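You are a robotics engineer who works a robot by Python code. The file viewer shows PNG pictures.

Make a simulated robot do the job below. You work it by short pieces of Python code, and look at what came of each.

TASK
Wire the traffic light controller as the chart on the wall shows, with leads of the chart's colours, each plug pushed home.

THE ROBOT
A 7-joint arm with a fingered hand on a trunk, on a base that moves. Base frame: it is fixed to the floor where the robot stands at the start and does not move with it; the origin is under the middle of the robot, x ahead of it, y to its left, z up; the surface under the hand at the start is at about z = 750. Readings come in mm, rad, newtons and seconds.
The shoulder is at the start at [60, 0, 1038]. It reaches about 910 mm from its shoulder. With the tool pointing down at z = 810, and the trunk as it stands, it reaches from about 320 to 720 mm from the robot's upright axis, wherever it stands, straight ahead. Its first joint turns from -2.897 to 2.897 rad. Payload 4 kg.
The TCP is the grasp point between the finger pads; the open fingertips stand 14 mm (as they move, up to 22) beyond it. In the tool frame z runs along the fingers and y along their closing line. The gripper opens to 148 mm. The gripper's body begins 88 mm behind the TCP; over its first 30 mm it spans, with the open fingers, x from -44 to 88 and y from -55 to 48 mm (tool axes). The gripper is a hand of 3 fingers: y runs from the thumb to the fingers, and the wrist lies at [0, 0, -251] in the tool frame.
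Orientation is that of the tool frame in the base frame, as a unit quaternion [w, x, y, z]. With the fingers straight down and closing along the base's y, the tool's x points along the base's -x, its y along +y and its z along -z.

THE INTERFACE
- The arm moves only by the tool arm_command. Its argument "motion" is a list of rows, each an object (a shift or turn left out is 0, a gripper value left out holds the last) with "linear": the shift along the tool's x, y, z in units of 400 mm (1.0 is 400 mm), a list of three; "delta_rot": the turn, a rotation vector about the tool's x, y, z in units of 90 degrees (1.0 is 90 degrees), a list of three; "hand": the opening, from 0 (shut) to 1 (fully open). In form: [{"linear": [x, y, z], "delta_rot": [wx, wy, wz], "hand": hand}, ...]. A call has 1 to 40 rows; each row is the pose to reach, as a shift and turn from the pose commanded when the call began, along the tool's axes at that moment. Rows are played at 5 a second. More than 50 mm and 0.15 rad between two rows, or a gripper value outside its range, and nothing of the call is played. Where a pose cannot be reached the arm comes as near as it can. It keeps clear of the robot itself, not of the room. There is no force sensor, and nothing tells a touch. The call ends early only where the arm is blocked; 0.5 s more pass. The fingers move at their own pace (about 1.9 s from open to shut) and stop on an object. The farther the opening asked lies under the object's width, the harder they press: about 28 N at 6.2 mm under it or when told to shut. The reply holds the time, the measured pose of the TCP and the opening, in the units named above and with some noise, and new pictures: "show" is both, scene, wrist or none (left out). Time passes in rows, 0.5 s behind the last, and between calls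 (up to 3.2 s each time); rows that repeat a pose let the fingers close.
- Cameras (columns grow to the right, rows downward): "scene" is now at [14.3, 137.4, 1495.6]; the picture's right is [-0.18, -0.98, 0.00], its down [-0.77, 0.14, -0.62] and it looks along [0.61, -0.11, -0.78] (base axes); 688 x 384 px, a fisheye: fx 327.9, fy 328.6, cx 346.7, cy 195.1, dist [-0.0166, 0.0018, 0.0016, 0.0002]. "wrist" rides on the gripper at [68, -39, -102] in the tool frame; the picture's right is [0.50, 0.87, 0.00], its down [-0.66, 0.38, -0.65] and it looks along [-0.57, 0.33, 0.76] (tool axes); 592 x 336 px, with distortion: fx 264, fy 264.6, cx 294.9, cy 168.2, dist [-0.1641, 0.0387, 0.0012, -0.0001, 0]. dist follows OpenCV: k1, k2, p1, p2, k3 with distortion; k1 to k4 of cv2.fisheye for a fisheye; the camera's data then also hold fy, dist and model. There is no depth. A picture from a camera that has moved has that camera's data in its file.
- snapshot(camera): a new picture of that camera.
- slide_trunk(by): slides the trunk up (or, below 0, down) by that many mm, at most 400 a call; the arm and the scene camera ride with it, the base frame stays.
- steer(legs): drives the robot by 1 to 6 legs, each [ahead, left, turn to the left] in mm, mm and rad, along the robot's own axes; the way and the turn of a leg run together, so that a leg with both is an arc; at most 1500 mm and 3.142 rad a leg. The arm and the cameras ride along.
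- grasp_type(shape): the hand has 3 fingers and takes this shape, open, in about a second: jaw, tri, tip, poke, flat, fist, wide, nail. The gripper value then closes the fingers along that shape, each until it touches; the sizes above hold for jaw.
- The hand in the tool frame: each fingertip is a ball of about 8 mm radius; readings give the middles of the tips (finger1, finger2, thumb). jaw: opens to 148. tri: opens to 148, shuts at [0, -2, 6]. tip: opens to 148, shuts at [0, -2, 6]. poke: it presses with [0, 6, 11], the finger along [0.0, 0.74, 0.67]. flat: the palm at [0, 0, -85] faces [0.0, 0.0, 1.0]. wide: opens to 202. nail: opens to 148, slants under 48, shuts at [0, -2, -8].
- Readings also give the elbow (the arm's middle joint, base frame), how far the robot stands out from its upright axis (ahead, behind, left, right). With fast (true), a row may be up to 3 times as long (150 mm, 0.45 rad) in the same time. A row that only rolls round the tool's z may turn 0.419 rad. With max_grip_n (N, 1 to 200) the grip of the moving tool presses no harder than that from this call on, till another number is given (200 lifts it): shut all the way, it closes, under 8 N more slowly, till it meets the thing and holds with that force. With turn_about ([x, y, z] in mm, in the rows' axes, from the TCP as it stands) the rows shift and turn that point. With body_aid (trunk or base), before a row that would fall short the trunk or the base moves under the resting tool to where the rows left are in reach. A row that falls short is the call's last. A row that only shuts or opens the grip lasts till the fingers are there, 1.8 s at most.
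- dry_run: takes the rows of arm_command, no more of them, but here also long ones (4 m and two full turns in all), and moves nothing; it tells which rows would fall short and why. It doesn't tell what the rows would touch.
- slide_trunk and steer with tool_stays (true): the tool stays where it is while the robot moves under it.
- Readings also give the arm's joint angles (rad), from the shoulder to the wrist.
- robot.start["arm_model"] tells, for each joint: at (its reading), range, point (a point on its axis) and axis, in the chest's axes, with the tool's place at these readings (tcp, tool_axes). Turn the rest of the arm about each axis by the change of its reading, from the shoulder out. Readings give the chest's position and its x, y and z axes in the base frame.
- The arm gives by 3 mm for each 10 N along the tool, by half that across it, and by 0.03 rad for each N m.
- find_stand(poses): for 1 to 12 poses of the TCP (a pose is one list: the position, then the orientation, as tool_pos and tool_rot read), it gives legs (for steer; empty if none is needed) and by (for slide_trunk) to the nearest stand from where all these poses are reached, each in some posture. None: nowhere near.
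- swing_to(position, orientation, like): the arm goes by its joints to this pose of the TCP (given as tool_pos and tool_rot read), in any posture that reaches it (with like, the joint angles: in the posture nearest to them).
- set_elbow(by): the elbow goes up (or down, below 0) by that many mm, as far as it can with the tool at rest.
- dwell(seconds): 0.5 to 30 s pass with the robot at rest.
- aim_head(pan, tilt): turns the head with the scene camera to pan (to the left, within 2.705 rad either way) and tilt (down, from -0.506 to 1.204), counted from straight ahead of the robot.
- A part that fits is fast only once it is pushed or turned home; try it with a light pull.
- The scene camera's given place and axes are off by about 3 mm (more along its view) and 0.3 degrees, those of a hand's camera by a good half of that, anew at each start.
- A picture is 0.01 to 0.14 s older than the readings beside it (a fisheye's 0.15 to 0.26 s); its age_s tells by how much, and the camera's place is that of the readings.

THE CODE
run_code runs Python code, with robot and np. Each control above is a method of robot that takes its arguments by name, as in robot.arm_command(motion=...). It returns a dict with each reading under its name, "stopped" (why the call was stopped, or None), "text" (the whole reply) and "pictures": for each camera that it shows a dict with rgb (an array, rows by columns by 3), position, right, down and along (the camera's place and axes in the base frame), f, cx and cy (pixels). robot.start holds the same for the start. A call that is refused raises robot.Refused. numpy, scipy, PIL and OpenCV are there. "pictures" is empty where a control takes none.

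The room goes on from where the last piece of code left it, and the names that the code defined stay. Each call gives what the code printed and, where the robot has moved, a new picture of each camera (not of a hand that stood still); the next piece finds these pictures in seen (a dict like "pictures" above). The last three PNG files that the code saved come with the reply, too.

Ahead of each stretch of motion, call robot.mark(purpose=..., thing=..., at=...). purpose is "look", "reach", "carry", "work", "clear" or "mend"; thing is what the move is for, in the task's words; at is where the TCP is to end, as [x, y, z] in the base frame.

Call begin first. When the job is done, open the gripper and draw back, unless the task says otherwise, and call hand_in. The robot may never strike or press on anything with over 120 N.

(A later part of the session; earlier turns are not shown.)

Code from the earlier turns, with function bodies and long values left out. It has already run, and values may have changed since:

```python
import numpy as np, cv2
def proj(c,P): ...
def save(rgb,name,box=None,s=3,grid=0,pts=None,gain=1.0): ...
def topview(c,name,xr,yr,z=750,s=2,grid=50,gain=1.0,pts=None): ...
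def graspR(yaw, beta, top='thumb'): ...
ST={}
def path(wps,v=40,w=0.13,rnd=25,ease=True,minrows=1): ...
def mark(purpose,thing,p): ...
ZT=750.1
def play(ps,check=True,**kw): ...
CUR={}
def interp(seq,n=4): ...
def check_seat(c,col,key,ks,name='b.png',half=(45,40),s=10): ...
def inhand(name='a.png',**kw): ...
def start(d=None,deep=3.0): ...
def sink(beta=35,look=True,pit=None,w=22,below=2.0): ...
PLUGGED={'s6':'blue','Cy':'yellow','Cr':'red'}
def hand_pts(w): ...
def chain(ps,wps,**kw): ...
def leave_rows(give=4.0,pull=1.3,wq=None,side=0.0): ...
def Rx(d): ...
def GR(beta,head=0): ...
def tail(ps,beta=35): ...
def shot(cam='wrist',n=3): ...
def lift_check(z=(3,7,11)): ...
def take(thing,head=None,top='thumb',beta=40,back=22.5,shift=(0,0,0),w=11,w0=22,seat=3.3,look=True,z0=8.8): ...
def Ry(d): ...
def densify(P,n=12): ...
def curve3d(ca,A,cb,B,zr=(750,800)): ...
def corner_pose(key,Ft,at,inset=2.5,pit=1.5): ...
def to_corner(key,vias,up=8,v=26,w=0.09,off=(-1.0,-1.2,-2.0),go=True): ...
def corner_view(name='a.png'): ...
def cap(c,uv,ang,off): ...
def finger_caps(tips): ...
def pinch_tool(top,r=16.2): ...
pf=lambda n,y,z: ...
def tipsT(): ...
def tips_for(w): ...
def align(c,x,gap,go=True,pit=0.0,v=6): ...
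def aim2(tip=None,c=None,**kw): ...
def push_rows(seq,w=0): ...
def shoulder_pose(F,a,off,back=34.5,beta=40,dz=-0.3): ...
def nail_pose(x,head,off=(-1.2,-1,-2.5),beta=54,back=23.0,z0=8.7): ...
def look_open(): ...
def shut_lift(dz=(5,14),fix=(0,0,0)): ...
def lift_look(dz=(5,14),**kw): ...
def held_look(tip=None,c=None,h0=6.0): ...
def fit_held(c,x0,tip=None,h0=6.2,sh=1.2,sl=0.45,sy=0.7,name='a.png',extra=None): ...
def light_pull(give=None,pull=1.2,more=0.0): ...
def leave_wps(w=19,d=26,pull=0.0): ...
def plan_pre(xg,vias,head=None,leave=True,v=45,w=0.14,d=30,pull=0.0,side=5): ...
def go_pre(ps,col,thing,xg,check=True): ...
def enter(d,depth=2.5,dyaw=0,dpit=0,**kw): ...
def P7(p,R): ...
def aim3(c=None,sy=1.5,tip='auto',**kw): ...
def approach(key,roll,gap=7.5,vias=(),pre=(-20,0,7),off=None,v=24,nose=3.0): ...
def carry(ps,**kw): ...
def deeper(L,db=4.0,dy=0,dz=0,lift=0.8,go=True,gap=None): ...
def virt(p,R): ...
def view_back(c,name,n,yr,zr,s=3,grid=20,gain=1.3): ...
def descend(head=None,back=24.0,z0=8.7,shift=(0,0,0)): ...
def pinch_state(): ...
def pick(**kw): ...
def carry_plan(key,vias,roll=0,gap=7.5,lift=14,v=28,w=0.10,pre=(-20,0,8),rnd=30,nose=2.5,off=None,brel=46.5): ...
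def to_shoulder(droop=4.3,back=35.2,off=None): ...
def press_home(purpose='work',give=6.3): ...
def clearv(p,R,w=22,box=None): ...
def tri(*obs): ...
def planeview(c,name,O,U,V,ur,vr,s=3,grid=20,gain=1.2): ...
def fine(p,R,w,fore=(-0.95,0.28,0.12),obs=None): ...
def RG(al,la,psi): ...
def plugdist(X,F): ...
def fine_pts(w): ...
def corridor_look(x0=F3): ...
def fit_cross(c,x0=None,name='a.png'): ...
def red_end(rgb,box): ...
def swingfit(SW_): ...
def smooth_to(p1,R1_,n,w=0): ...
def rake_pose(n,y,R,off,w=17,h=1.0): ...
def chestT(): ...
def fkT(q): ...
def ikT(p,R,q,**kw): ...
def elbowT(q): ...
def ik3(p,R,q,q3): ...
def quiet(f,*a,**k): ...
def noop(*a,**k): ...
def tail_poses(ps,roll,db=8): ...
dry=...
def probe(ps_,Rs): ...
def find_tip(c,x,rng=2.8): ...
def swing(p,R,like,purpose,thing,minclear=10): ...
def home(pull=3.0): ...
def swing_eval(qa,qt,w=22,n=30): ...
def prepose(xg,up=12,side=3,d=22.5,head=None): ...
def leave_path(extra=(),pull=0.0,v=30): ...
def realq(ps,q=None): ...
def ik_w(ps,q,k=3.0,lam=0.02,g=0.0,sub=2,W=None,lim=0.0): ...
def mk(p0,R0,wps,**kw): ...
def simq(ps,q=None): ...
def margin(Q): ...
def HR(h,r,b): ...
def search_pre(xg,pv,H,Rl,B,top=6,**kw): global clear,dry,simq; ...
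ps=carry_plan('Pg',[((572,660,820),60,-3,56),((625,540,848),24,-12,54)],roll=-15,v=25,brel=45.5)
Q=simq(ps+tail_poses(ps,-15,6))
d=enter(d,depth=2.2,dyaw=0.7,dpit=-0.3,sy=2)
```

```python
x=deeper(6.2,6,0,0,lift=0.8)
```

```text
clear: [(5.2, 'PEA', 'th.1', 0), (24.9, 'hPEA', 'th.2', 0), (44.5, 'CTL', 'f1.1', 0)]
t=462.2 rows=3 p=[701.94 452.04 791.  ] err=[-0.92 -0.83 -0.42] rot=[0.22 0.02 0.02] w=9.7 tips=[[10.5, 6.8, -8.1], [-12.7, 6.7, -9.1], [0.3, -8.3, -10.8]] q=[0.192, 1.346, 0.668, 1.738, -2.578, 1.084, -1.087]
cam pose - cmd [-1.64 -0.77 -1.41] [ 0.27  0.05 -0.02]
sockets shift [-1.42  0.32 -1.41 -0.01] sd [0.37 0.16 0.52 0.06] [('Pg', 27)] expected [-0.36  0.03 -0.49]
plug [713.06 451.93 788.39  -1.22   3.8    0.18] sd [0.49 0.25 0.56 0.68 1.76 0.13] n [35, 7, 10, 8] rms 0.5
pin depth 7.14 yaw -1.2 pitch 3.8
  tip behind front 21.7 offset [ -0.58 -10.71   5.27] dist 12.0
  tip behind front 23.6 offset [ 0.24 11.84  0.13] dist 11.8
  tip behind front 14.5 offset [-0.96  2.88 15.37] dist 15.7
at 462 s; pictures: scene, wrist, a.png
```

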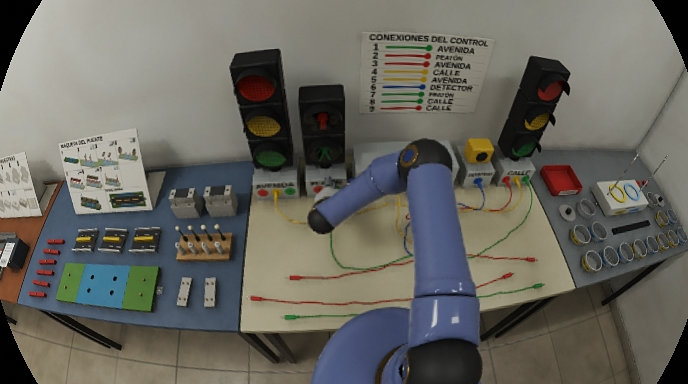

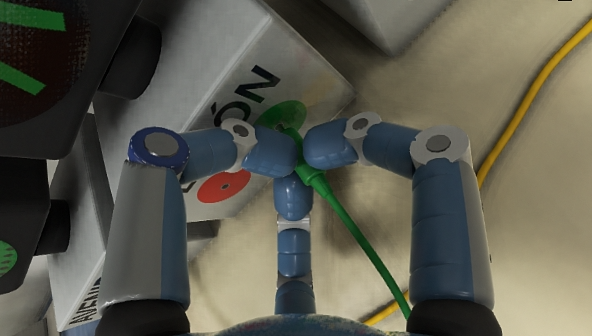

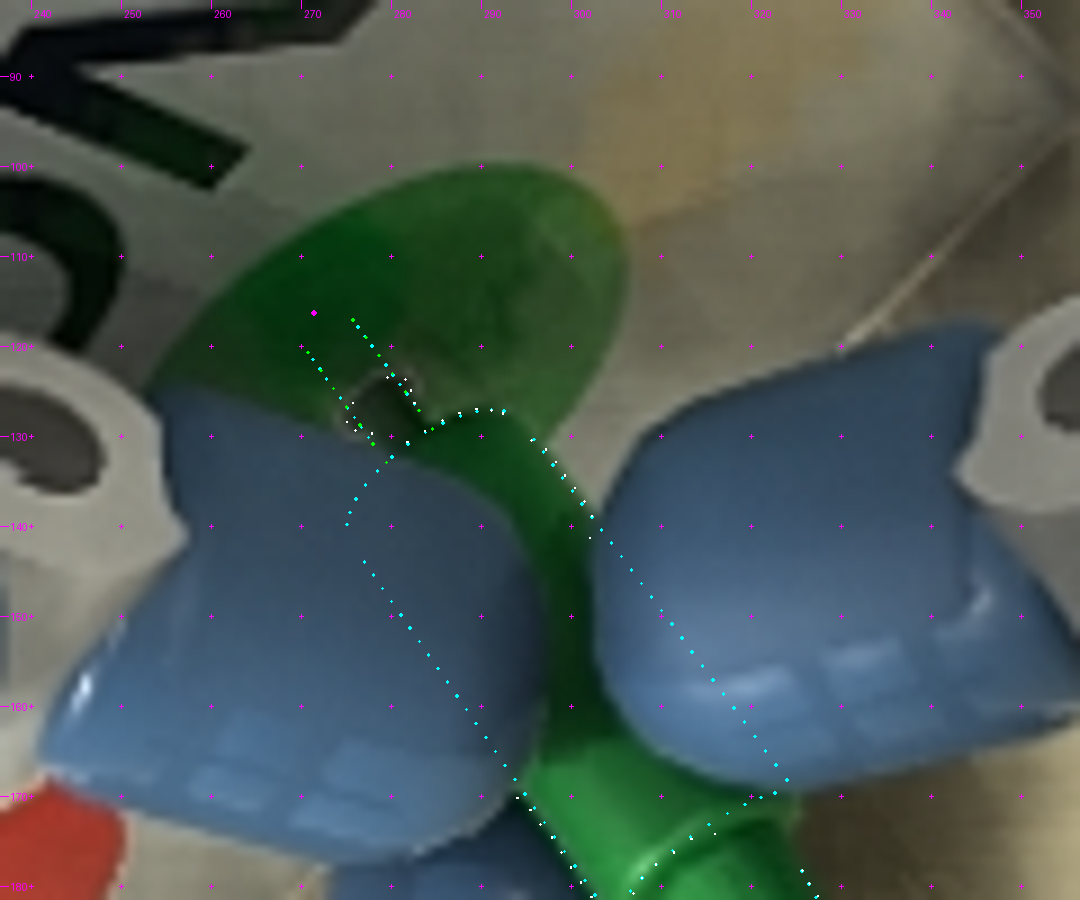

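```python
def home(pull=3.2,tol=1.2,give=6.8):
    if not to_shoulder(): return
    x=press_home(give=give)
    if CUR['S'][0]-x[0]<tol and CUR['give']<-4.3: light_pull(give=-CUR['give']-0.7,pull=pull)
    else: print('NOT HOME')
home()
```

```text
clear: [(3.7, 'PEA', 'th.1', 0), (25.4, 'hPEA', 'th.2', 0), (48.4, 'CTL', 'f1.1', 0)]
t=463.3 rows=3 p=[689.81 452.29 786.9 ] err=[ 0.46 -0.64 -0.33] rot=[0.03 0.15 0.11] w=17.0 tips=[[13.9, 9.0, -9.0], [-14.5, 8.8, -7.9], [-0.5, -13.6, -9.6]] q=[0.183, 1.333, 0.675, 1.756, -2.508, 1.084, -1.108]
cam pose - cmd [ 0.28  0.4  -1.06] [-0.01  0.14  0.31]
sockets shift [-0.95  0.4  -1.41 -0.02] sd [0.36 0.14 0.45 0.05] [('Pg', 31)] expected [-0.09  0.52 -0.37]
plug [713.4  451.85 788.27  -1.38   4.33   0.04] sd [0.51 0.22 0.56 0.57 1.45 0.12] n [43, 13, 16, 8] rms 0.55
pin depth 7.02 yaw -1.4 pitch 4.3
  tip behind front 35.9 offset [ -0.56 -13.16   3.17] dist 13.6
  tip behind front 36.4 offset [ 0.69 14.12 -4.69] dist 14.9
  tip behind front 21.4 offset [-1.03  5.75 15.41] dist 16.5
shoulder ok True 35.5 [ 0.04  0.3  -0.37]
back 35.5 off [ 0.04  0.3  -0.37] gap 7.0 push [14.46 -1.26  1.19]
t=465.6 rows=6 p=[696.7  452.68 789.3 ] err=[-7.08  1.45  0.99] rot=[-0.12  0.39  0.12] w=9.0 tips=[[11.4, 8.5, -8.5], [-9.7, 7.5, -7.3], [0.2, -9.1, -11.8]] q=[0.19, 1.342, 0.686, 1.723, -2.498, 1.061, -1.14]
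cam pose - cmd [-6.61  1.08  0.71] [0.11 0.4  0.28]
sockets shift [-0.68  0.31 -0.7  -0.  ] sd [0.34 0.15 0.49 0.06] [('Pg', 27)] expected [ 0.24 -0.18 -0.14]
plug [723.52 451.65 789.39   1.59  -1.68   0.17] sd [0.49 0.22 0.55 0.55 1.45 0.13] n [40, 7, 5, 1] rms 0.69
pin depth 16.89 yaw 1.6 pitch -1.7
  tip behind front 38.6 offset [ 0.28 -9.61  0.5 ] dist 9.6
  tip behind front 36.4 offset [-0.44 10.72 -4.87] dist 11.8
  tip behind front 29.7 offset [ 0.24  5.02 12.9 ] dist 13.8
give -6.8
t=466.5 rows=2 p=[696.4  452.04 789.8 ] err=[1.97 0.52 0.43] rot=[-0.12 -0.05  0.15] w=7.6 tips=[[11.2, 7.4, -7.9], [-9.6, 5.5, -6.9], [0.2, -10.1, -9.9]] q=[0.19, 1.335, 0.684, 1.742, -2.508, 1.075, -1.124]
cam pose - cmd [1.99 0.61 0.49] [0.02 0.06 0.35]
sockets shift [-0.23  0.7  -0.39 -0.01] sd [0.36 0.15 0.49 0.06] [('Pg', 28)] expected [0.01 0.04 0.03]
plug [721.65 451.77 789.67   0.21   4.79   0.  ] sd [0.47 0.24 0.5  0.74 1.48 0.15] n [35, 8, 8, 0] rms 0.59
pin depth 14.57 yaw 0.2 pitch 4.8
  tip behind front 35.7 offset [ -0.42 -10.54   5.51] dist 11.9
  tip behind front 34.1 offset [-0.1   9.77  0.79] dist 9.8
  tip behind front 25.1 offset [-1.35  3.9  15.97] dist 16.5
at 466 s; pictures: scene, wrist, b.png, a.png
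```

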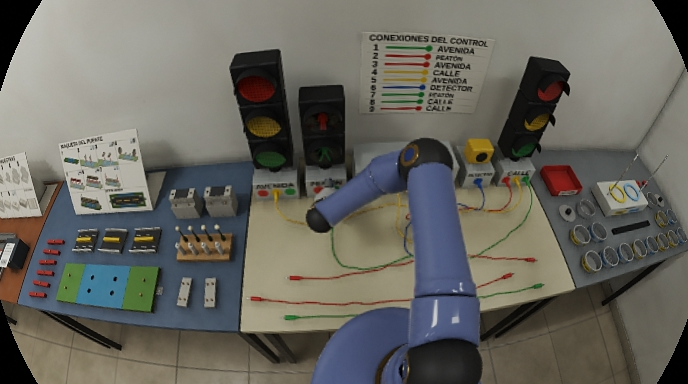

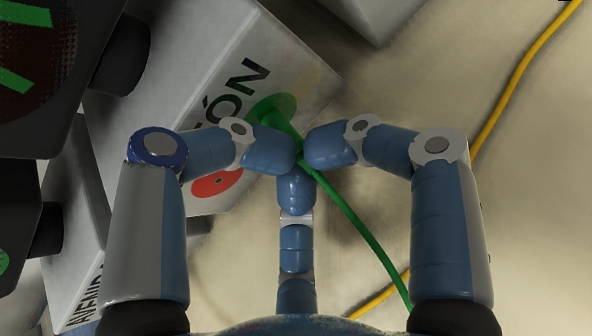

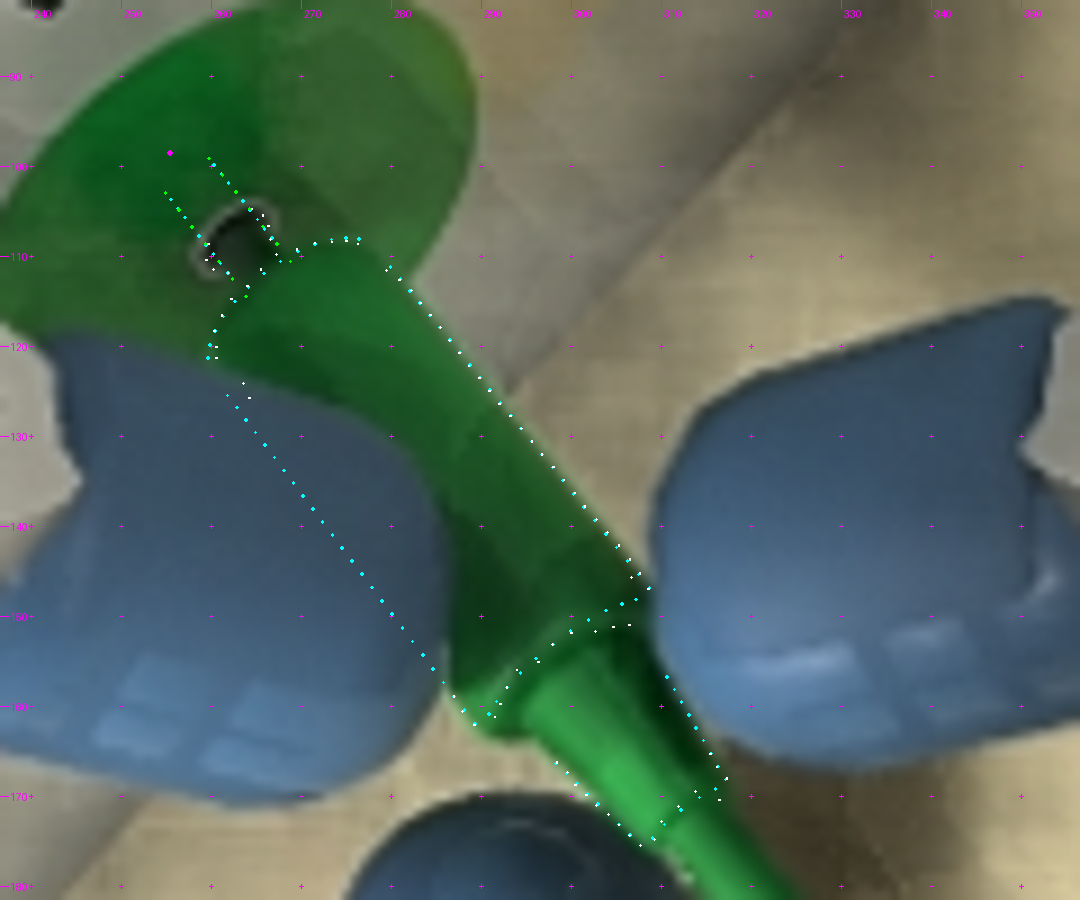

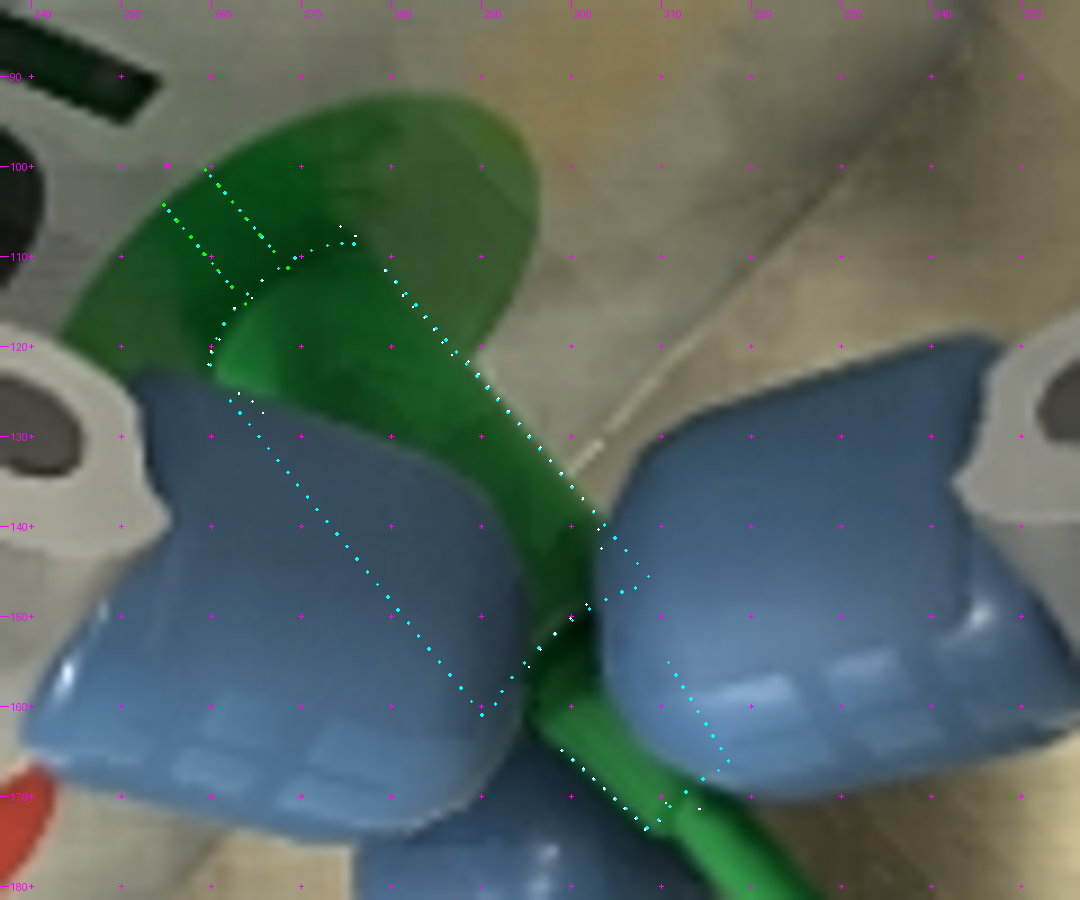

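```python
xg=np.array([411,-175,756.1,-101,0.])
ps=plan_pre(xg,[((610,340,865),HR(-15,-12,50),0),((470,60,850),HR(-70,0,56),0)],pull=0.6,v=48)
Q=simq(ps); print(Q[::3]); print(margin(Q))
cw=CUR['cs']
def camat(p,R):
    c=dict(cw); Rm=R@cw['tR'].T
    c['position']=p+Rm@(cw['position']-cw['tp'])
    for k in ('right','down','along'): c[k]=Rm@cw[k]
    return c
for i,(p,R,w) in enumerate(ps):
    c=camat(p,R); X=np.array([[460,88,753],[452,35,753.]]); print(i,p.round(0),proj(c,X).round(0).tolist(),np.linalg.norm(X[0]-c['position']).round(0))
```

```text
clear: [(29.0, 'table', 'f1.1', 16), (37.8, 'PEA', 'th.0', 0), (41.0, 'hPEA', 'th.1', 0), (52.7, 'CTL', 'th.1', 1)]
22 rows; every row is in reach
fingertips at the last pose, as now bent (base frame): [[331.0, -269.0, 789.0], [348.0, -280.0, 789.0], [333.0, -284.0, 801.0]]
q range [ 0.19  0.95  0.56  1.63 -2.51  0.92 -1.12  0.  ] [ 1.21  1.34  0.81  2.25 -1.83  1.12 -0.68  0.  ]
[[ 0.19  1.34  0.68  1.75 -2.51  1.08 -1.12  0.  ]
 [ 0.19  1.31  0.7   1.79 -2.49  1.1  -1.11  0.  ]
 [ 0.34  1.15  0.76  1.99 -2.31  1.12 -1.09  0.  ]
 [ 0.58  1.01  0.81  2.18 -2.15  1.11 -0.95  0.  ]
 [ 0.83  0.97  0.78  2.25 -2.12  1.08 -0.75  0.  ]
 [ 1.07  0.95  0.74  2.19 -2.04  0.97 -0.68  0.  ]
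 [ 1.18  1.07  0.62  1.91 -1.95  0.93 -0.73  0.  ]
 [ 1.21  1.2   0.56  1.63 -1.83  0.92 -0.83  0.  ]]
0.31578659936834885
0 [694. 452. 789.] [[-189981.0, 37399.0], [-57096.0, 14348.0]] 398.0
1 [692. 452. 790.] [[-206662.0, 41348.0], [-60656.0, 15414.0]] 398.0
2 [689. 452. 792.] [[-282819.0, 58691.0], [-75992.0, 19788.0]] 397.0
3 [686. 455. 801.] [[-688734.0, 146279.0], [-142402.0, 37483.0]] 402.0
4 [683. 453. 809.] [[-2485789.0, 559489.0], [-328395.0, 90275.0]] 402.0
5 [667. 430. 822.] [[-842239418749.0, 249883438047.0], [-19213376.0, 6720904.0]] 386.0
6 [644. 394. 839.] [[542299.0, -220379.0], [35804060.0, -16777082.0]] 362.0
7 [622. 358. 856.] [[9322.0, -4577.0], [73346.0, -43665.0]] 341.0
8 [601. 322. 864.] [[1571.0, -682.0], [6609.0, -4656.0]] 316.0
9 [582. 284. 862.] [[767.0, -223.0], [1787.0, -1280.0]] 287.0
10 [563. 247. 860.] [[553.0, -89.0], [742.0, -374.0]] 261.0
11 [545. 209. 858.] [[474.0, -37.0], [506.0, -147.0]] 240.0
12 [526. 172. 856.] [[428.0, 4.0], [430.0, -74.0]] 224.0
13 [507. 134. 854.] [[399.0, 50.0], [389.0, -24.0]] 215.0
14 [488.  97. 852.] [[383.0, 97.0], [365.0, 28.0]] 212.0
15 [471.  58. 848.] [[383.0, 146.0], [358.0, 81.0]] 214.0
16 [458.  17. 837.] [[400.0, 199.0], [369.0, 137.0]] 215.0
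17 [446. -25. 824.] [[429.0, 253.0], [393.0, 194.0]] 220.0
18 [435. -68. 812.] [[469.0, 307.0], [428.0, 251.0]] 231.0
19 [ 423. -110.  799.] [[532.0, 366.0], [478.0, 307.0]] 247.0
20 [ 415. -140.  790.] [[646.0, 456.0], [528.0, 351.0]] 261.0
21 [ 412. -150.  787.] [[738.0, 527.0], [553.0, 370.0]] 266.0
at 466 s; pictures: scene, wrist
```

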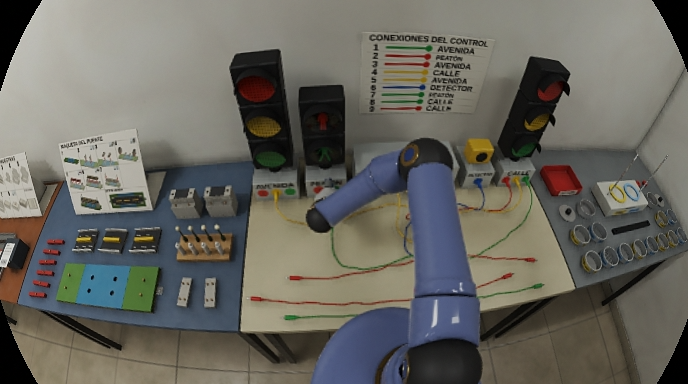

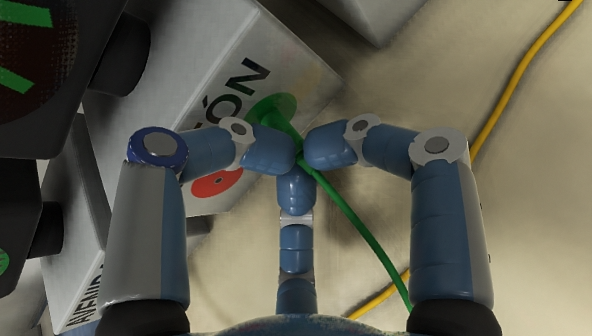

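```python
k=CUR['nl']; psF=ps
mark('clear',CUR['thing'],ps[k-1][0]); play(ps[:k]); PLUGGED['Pg']='green'
cPg=shot(); _=check_seat(cPg,'green','Pg',['Pg'])
mark('reach','red lead',ps[-1][0]); play(ps[k:15])
c=shot(); cX=c; save(c['rgb'],'w.png',box=(300,0,592,200),s=4,gain=1.1)
cs=shot('scene'); topview(cs,'t.png',(280,760),(-320,760),z=754,s=1.4)
```

```text
t=467.9 rows=5 p=[682.53 453.56 808.6 ] err=[ 0.03  0.32 -0.2 ] rot=[-0.12 -0.17  0.28] w=21.8 tips=[[17.0, 10.4, -8.6], [-16.7, 10.1, -7.6], [0.8, -19.4, -8.1]] q=[0.197, 1.281, 0.698, 1.817, -2.475, 1.103, -1.108]
cam pose - cmd [ 0.08 -0.25 -2.1 ] [-0.04 -0.08  0.36]
sockets shift [ 0.09  0.84 -1.58 -0.03] sd [0.37 0.14 0.49 0.05] [('Pg', 30)] expected [ 0.02 -0.29 -0.95]
plug [721.7  452.37 788.57  -0.19   2.17   0.07] sd [0.31 0.14 0.33 0.37 0.88 0.08] n [70, 11, 16, 0] rms 0.5
Pg gap to the face -0.3
t=470.4 rows=10 p=[486.53  95.81 850.5 ] err=[-1.88 -1.03 -1.47] rot=[ 0.13  0.03 -0.17] w=22.1 tips=[[17.0, 10.4, -8.6], [-16.2, 9.2, -7.5], [0.8, -19.4, -8.1]] q=[1.004, 0.946, 0.75, 2.231, -2.07, 1.0, -0.686]
cam pose - cmd [-2.62 -2.37 -1.42] [ 0.25 -0.07 -0.13]
at 470 s; pictures: scene, wrist, b.png, w.png, t.png
```

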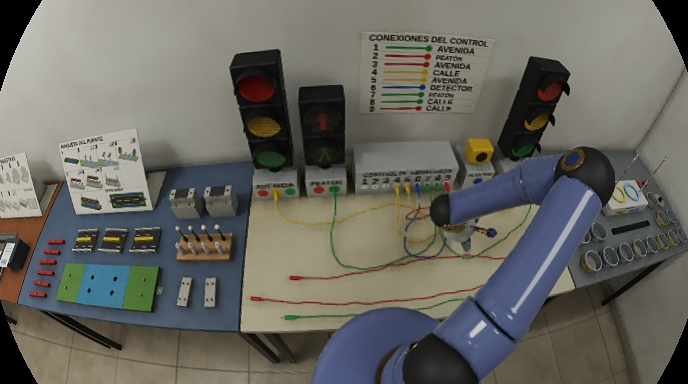

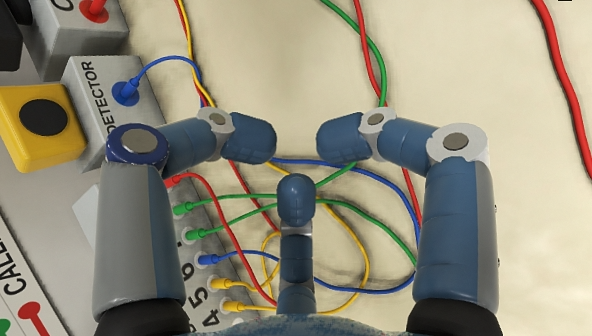

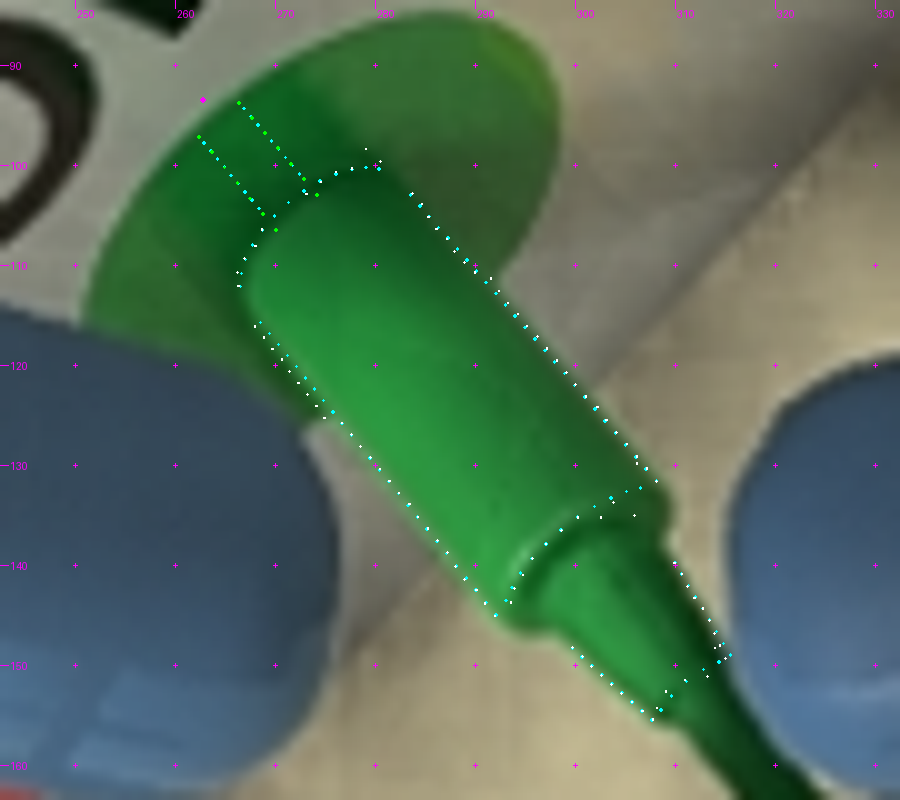

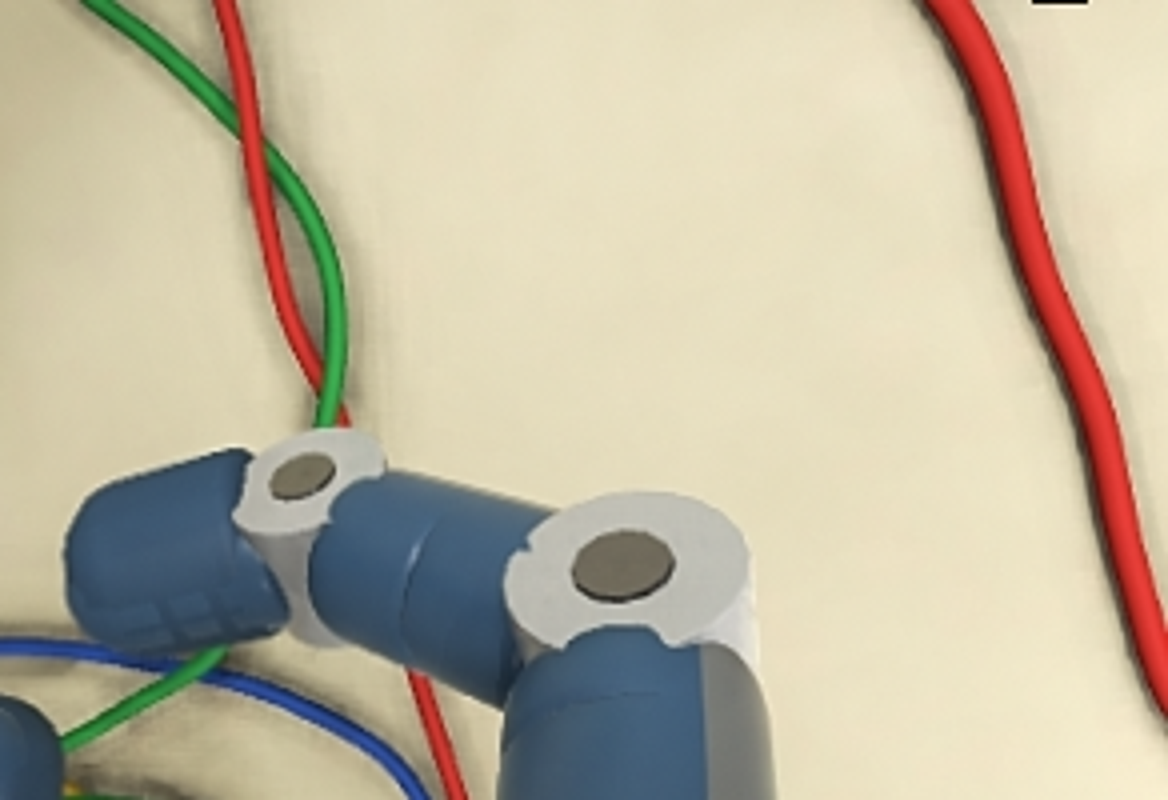

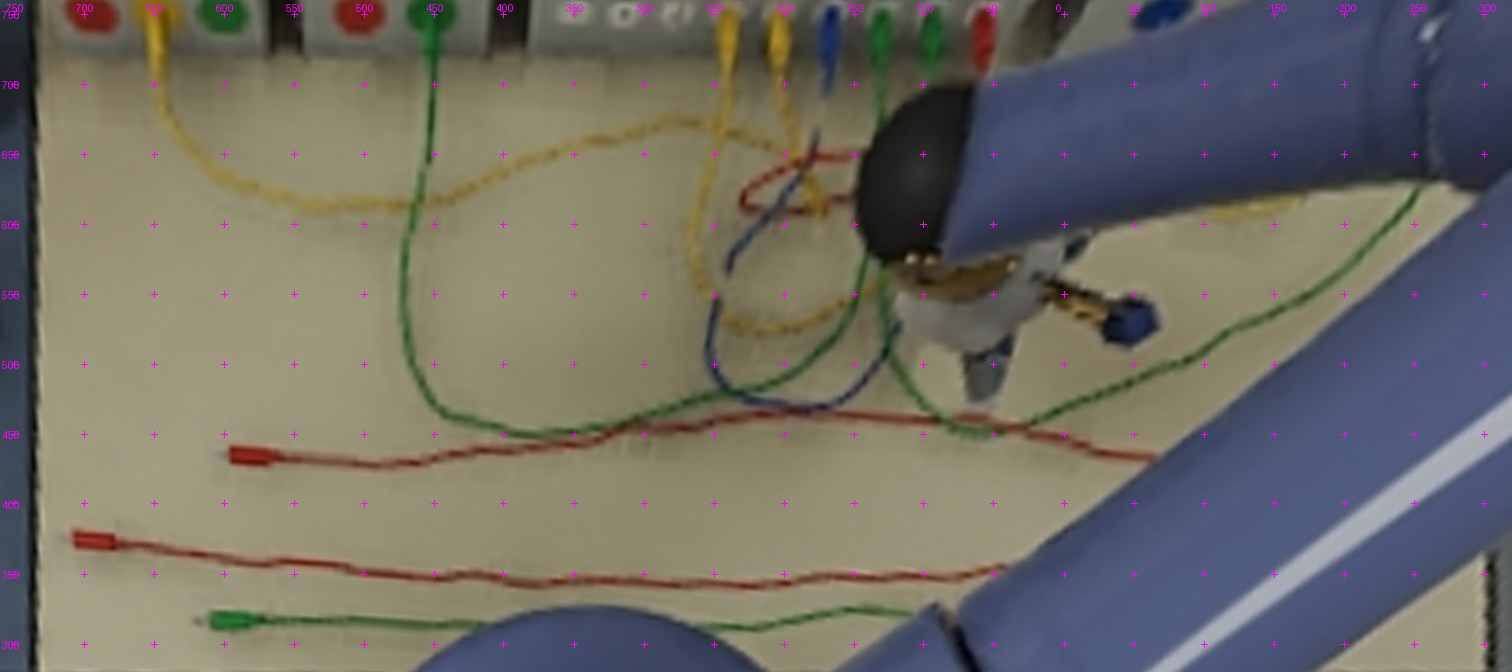

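```python
topview(cX,'a.png',(330,560),(-30,300),z=752,s=4,grid=10)
Rd=graspR(-85,72,'thumb'); M0=np.array([0,4.3,-7.8])
pa=np.array([462,130,ZT+9.5])-Rd@M0
ps=path([(pa+[0,0,22],Rd,0)],v=25,w=0.12); pe=np.array([392,470,ZT+9.5])-Rd@M0
ps2=chain(ps,[(pa,Rd,0),(np.array([400,200,pa[2]]),Rd,0),(pe,Rd,0)],v=25,w=0.1,rnd=30)
Q=simq(ps+ps2); print(Q[::3]); dry(ps+ps2)
```

```text
[[ 1.    0.96  0.75  2.22 -2.05  1.   -0.68  0.  ]
 [ 1.01  1.06  0.76  2.13 -1.88  0.96 -0.65  0.  ]
 [ 1.03  1.14  0.77  2.05 -1.77  0.92 -0.64  0.  ]
 [ 1.01  1.19  0.74  2.1  -1.86  0.94 -0.52  0.  ]
 [ 0.95  1.21  0.76  2.28 -1.96  1.03 -0.27  0.  ]
 [ 0.8   1.28  0.82  2.31 -1.92  1.14 -0.09  0.  ]
 [ 0.62  1.35  0.89  2.28 -1.85  1.23  0.04  0.  ]
 [ 0.43  1.42  0.97  2.19 -1.77  1.3   0.14  0.  ]
 [ 0.3   1.46  1.01  2.11 -1.71  1.34  0.17  0.  ]]
25 rows; every row is in reach
fingertips at the last pose, as now bent (base frame): [[515.0, 316.0, 758.0], [546.0, 308.0, 758.0], [524.0, 285.0, 767.0]]
at 470 s; pictures: scene, wrist, a.png
```

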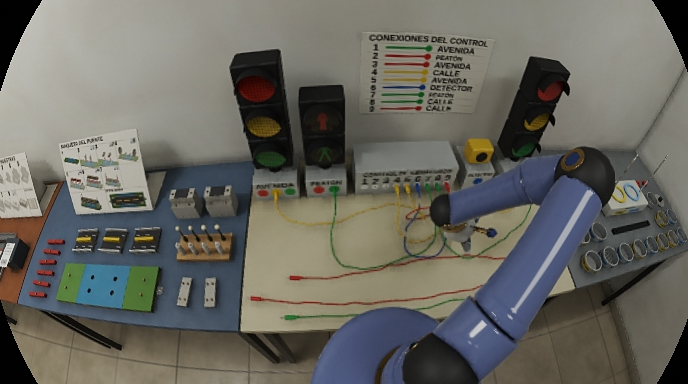

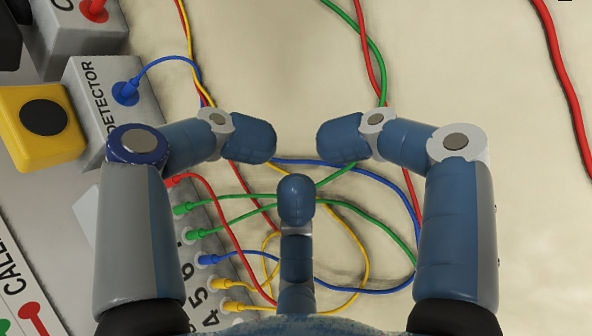

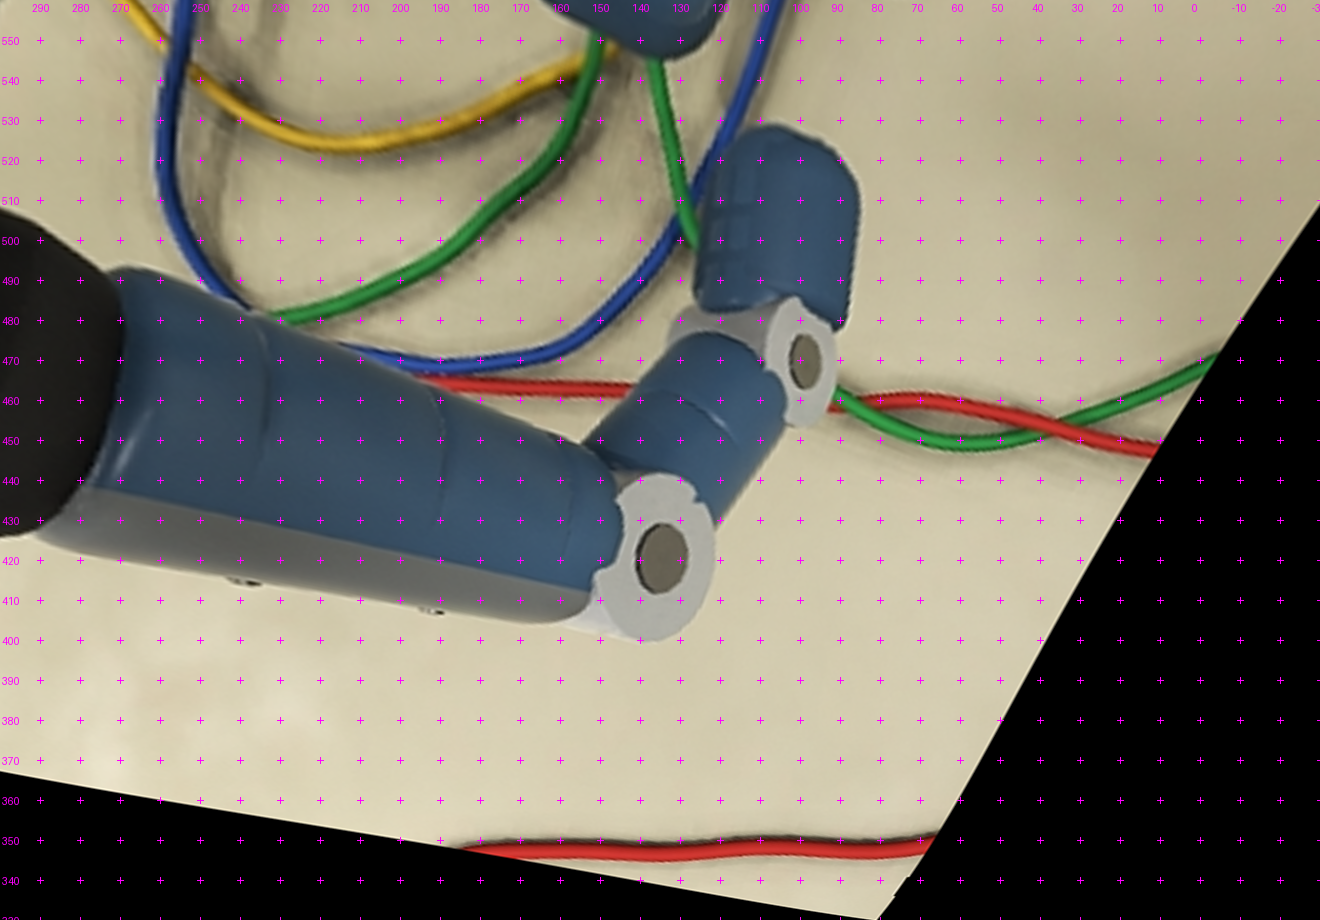

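```python
Rd=graspR(-90,72,'thumb'); pa=np.array([462,128,ZT+9.5])-Rd@M0
ps=path([(pa+[0,0,40],Rd,0),(pa+[0,0,12],Rd,0)],v=22,w=0.13,rnd=20); mark('reach','red lead',pa); play(ps)
c=shot(); cR=c; tp=[c['tp']+c['tR']@t for t in c['tips']]; print(np.round(tp,1)); topview(c,'a.png',(400,520),(20,240),z=752,s=6,grid=10,pts=tp)
```

```text
t=472.3 rows=8 p=[462.65 121.46 763.3 ] err=[ 0.65 -0.04 -2.21] rot=[-0.1  -0.03  0.19] w=0.1 tips=[[4.6, 4.4, -8.5], [-6.1, 2.9, -8.6], [0.2, -5.9, -7.8]] q=[1.018, 1.169, 0.757, 2.014, -1.742, 0.935, -0.59]
cam pose - cmd [ 1.23  0.46 -1.89] [ 0.   -0.02  0.19]
[[458.6 128.8 770.3]
 [469.3 127.4 770.9]
 [463.  118.8 772.9]]
at 472 s; pictures: scene, wrist, a.png
```

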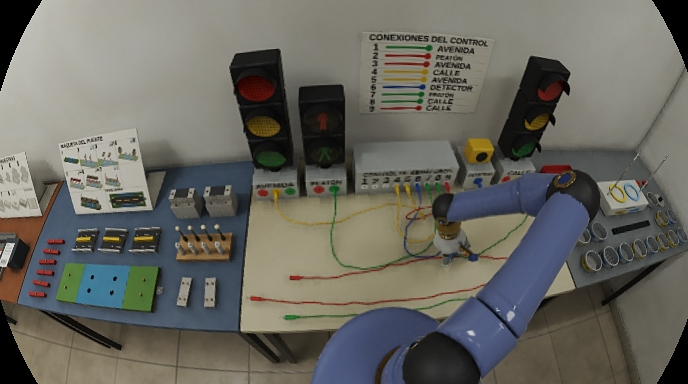

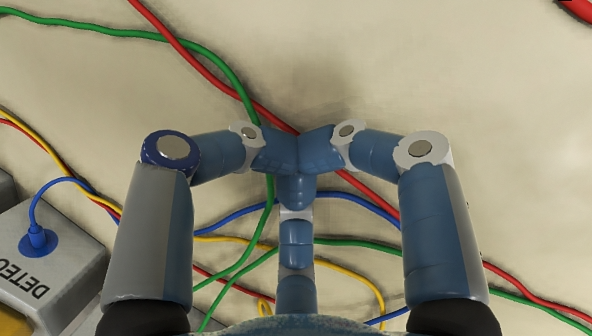

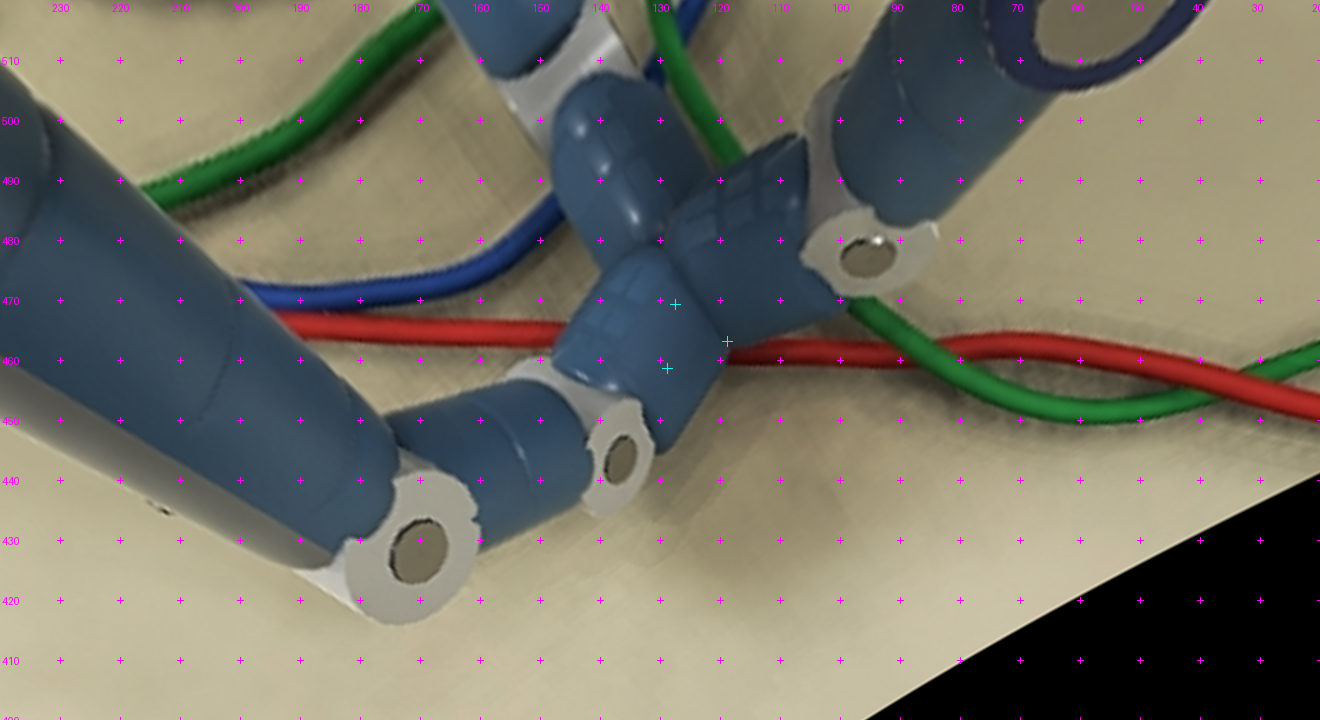

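```python
p0=ST['p'].copy(); pa=p0+[-0.8,0,-14.3]
mark('reach','red lead',pa); play([(p0+[-0.8,0,-6],Rd,0),(p0+[-0.8,0,-11.5],Rd,0),(pa,Rd,0)])
c=shot(); print(np.round([c['tp']+c['tR']@t for t in c['tips']],1))
p1=pa+[-52,95,0]
ps=path([(pa+[-8,22,0],Rd,0),(p1,Rd,0)],v=18,w=0.1,rnd=20); mark('work','red lead out of the green loop',p1); play(ps)
c=shot(); tp=[c['tp']+c['tR']@t for t in c['tips']]; print(np.round(tp,1)); topview(c,'a.png',(340,520),(-20,380),z=752,s=3.5,grid=10,pts=tp)
```

```text
t=473.2 rows=3 p=[460.98 122.55 753.  ] err=[-0.22  1.05  1.79] rot=[-0.08 -0.12  0.32] w=0.1 tips=[[4.6, 4.4, -8.5], [-6.1, 2.9, -8.6], [-0.1, -5.9, -9.2]] q=[1.007, 1.194, 0.737, 2.004, -1.77, 0.927, -0.572]
cam pose - cmd [-0.16  0.04  3.46] [-0.02 -0.07  0.3 ]
[[456.4 128.3 761.4]
 [467.1 127.  762. ]
 [461.1 118.8 765.2]]
t=475.8 rows=9 p=[410.98 214.25 753.9 ] err=[ 1.78 -2.25  2.69] rot=[-0.21 -0.03  0.3 ] w=0.1 tips=[[4.6, 4.4, -8.5], [-6.1, 2.9, -8.6], [-0.1, -5.9, -9.2]] q=[0.901, 1.218, 0.775, 2.248, -1.892, 1.049, -0.199]
cam pose - cmd [ 2.38 -0.74  2.43] [-0.08 -0.13  0.41]
[[406.9 222.5 760.3]
 [417.6 221.2 760.9]
 [411.7 213.  764.2]]
at 477 s; pictures: scene, wrist, a.png
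```

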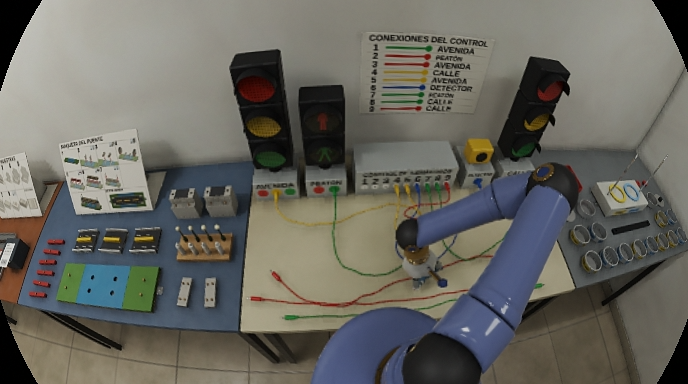

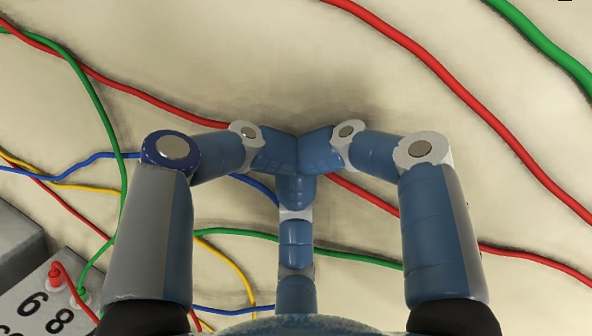

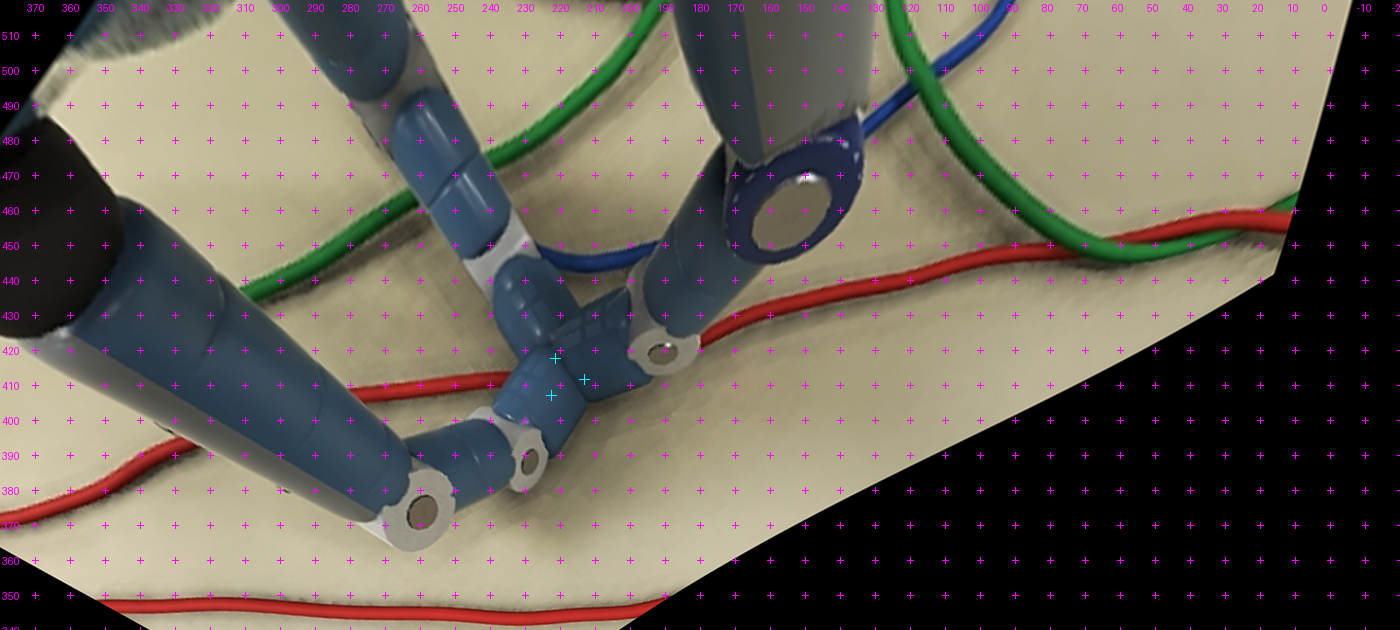

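```python
cs=shot('scene'); topview(cs,'t.png',(270,760),(-320,780),z=754,s=1.4)
```

```text
at 477 s; pictures: t.png
```

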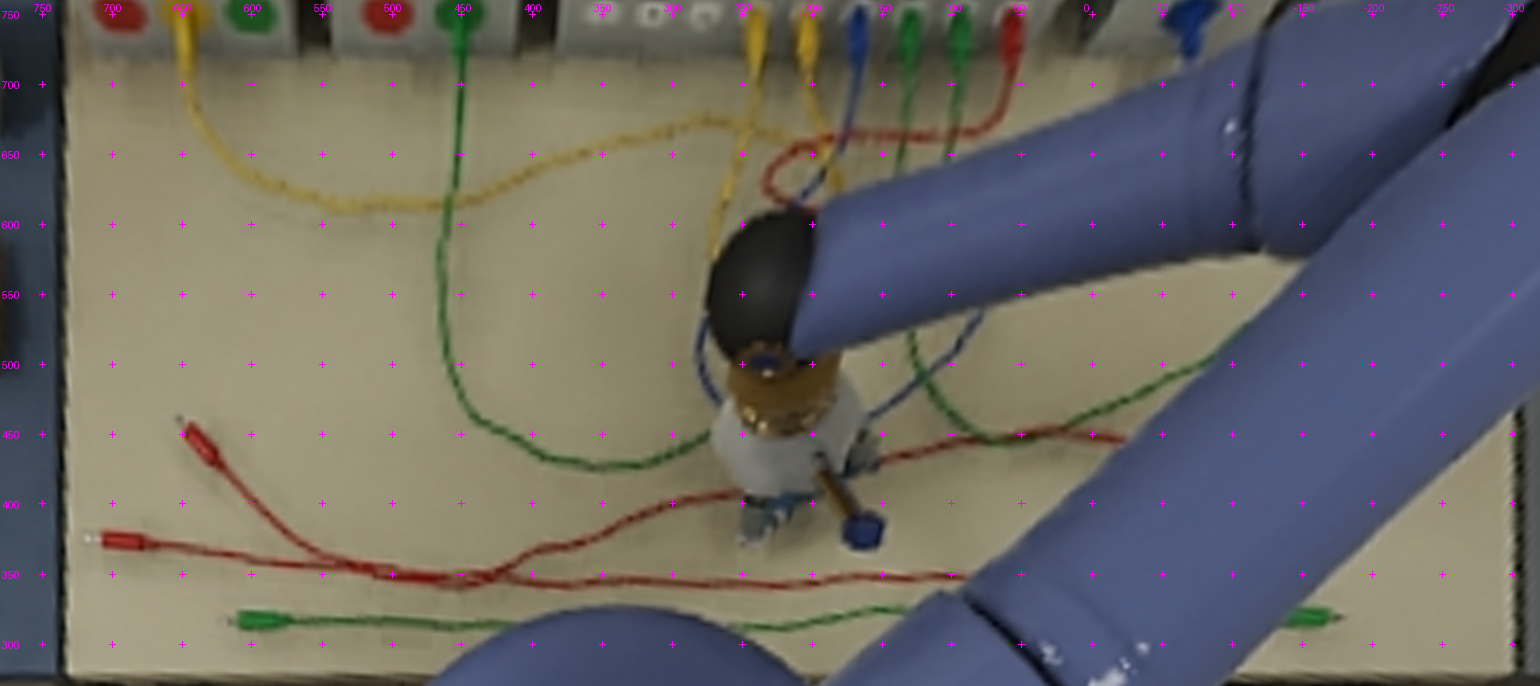

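```python
xg=np.array([455,646,756.1,42,0.]); p0=ST['p'].copy()
res=search_pre(xg,[(p0+[0,0,28],(-90,0,72)),((425,430,825),None)],(-50,-30,-10),(-10,0,15),(55,65,75),leave=False)
```

```text
(np.float64(0.101), (-10, -10, 75), 20, 0.16, np.float64(0.12), [0.14, 1.39, 0.83, 2.18, -2.7, 0.92, -1.23])
(np.float64(0.098), (-30, -10, 75), 20, 0.15, np.float64(0.11), [0.12, 1.37, 0.81, 2.18, -2.71, 0.9, -1.2])
(np.float64(0.098), (-30, 0, 75), 20, 0.15, np.float64(0.09), [0.09, 1.34, 0.78, 2.18, -2.72, 0.89, -1.15])
(np.float64(0.091), (-50, -10, 75), 20, 0.15, np.float64(0.1), [0.09, 1.35, 0.78, 2.18, -2.72, 0.89, -1.16])
(np.float64(0.087), (-30, -10, 65), 20, 0.14, np.float64(0.1), [0.08, 1.33, 0.77, 2.18, -2.72, 0.88, -1.13])
(np.float64(0.085), (-50, 0, 75), 20, 0.13, np.float64(0.09), [0.06, 1.31, 0.75, 2.18, -2.73, 0.87, -1.1])
at 477 s; pictures: none, as the robot has not moved
```

```python
ps=plan_pre(xg,[(p0+[0,0,28],HR(-90,0,72),0),((425,430,825),HR(-30,0,75),0)],leave=False)
pg,Rg=nail_pose(xg,42); Qg=simq(ps+[(pg,Rg,0)])[-1]; print(Qg)
RI=Rx(-18)@graspR(0,43,'thumb')
for h,r,b,pp in ((60,0,45,(410,790,990)),(75,0,45,(410,790,990)),(75,-15,40,(410,790,990)),(85,0,54,(410,790,990)),(70,0,54,(410,815,930))):
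    pp=np.array(pp,float)
    s=mk(pg,Rg,[(pg+[0,0,25],Rg,0),(pg+[-10,50,110],HR((42+h)/2,r/2,54),0),(pp,HR(h,r,b),0)],v=25,w=0.1,rnd=30)
    s2=chain(s,[(np.array([560,720,880.]),HR(30,-10,50),0),(np.array([666,685,800.]),RI,0),(np.array([700,685,792.]),RI,0)],v=25,w=0.1,rnd=30)
    Q=simq(s+s2,Qg); print(h,r,b,pp,'margin',round(margin(Q),2),'err',Q[:,7].max().round(1),Q[len(s)-1,:7].round(2),Q[-1,:7].round(2))
```

```text
clear: [(9.1, 'table', 'f1.0', 0), (209.5, 's4', 'f2.2', 0), (213.7, 'Ay', 'th.1', 18), (213.7, 's5', 'f2.2', 0)]
20 rows; every row is in reach
fingertips at the last pose, as now bent (base frame): [[626.0, 430.0, 791.0], [622.0, 440.0, 791.0], [631.0, 437.0, 797.0]]
q range [ 0.13  1.11  0.79  2.26 -2.69  0.89 -1.15  0.  ] [ 0.91  1.27  1.01  2.4  -1.84  1.08 -0.2   0.  ]
[ 0.09  1.34  0.78  2.18 -2.72  0.89 -1.15  0.  ]
60 0 45 [410. 790. 990.] margin 0.16 err 0.0 [-0.06  0.79  1.06  2.14 -2.22  0.53 -1.4 ] [-0.45  1.5   0.64  0.99 -1.91  1.07 -1.49]
75 0 45 [410. 790. 990.] margin 0.16 err 0.0 [-0.03  0.74  0.95  2.09 -2.36  0.19 -1.48] [-0.48  1.48  0.56  0.99 -1.84  1.03 -1.48]
75 -15 40 [410. 790. 990.] margin 0.16 err 0.0 [-0.02  0.82  1.05  2.21 -2.59  0.56 -1.48] [-0.44  1.51  0.67  0.99 -1.93  1.08 -1.5 ]
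85 0 54 [410. 790. 990.] margin 0.16 err 0.0 [-0.47  0.55  0.38  1.93 -2.36 -0.28 -1.42] [-0.61  1.42  0.28  0.99 -1.59  0.89 -1.45]
70 0 54 [410. 815. 930.] margin 0.16 err 0.0 [-0.39  0.77  0.64  1.94 -1.88  0.18 -1.76] [-0.51  1.46  0.51  0.99 -1.79  1.   -1.47]
at 477 s; pictures: scene, wrist
```

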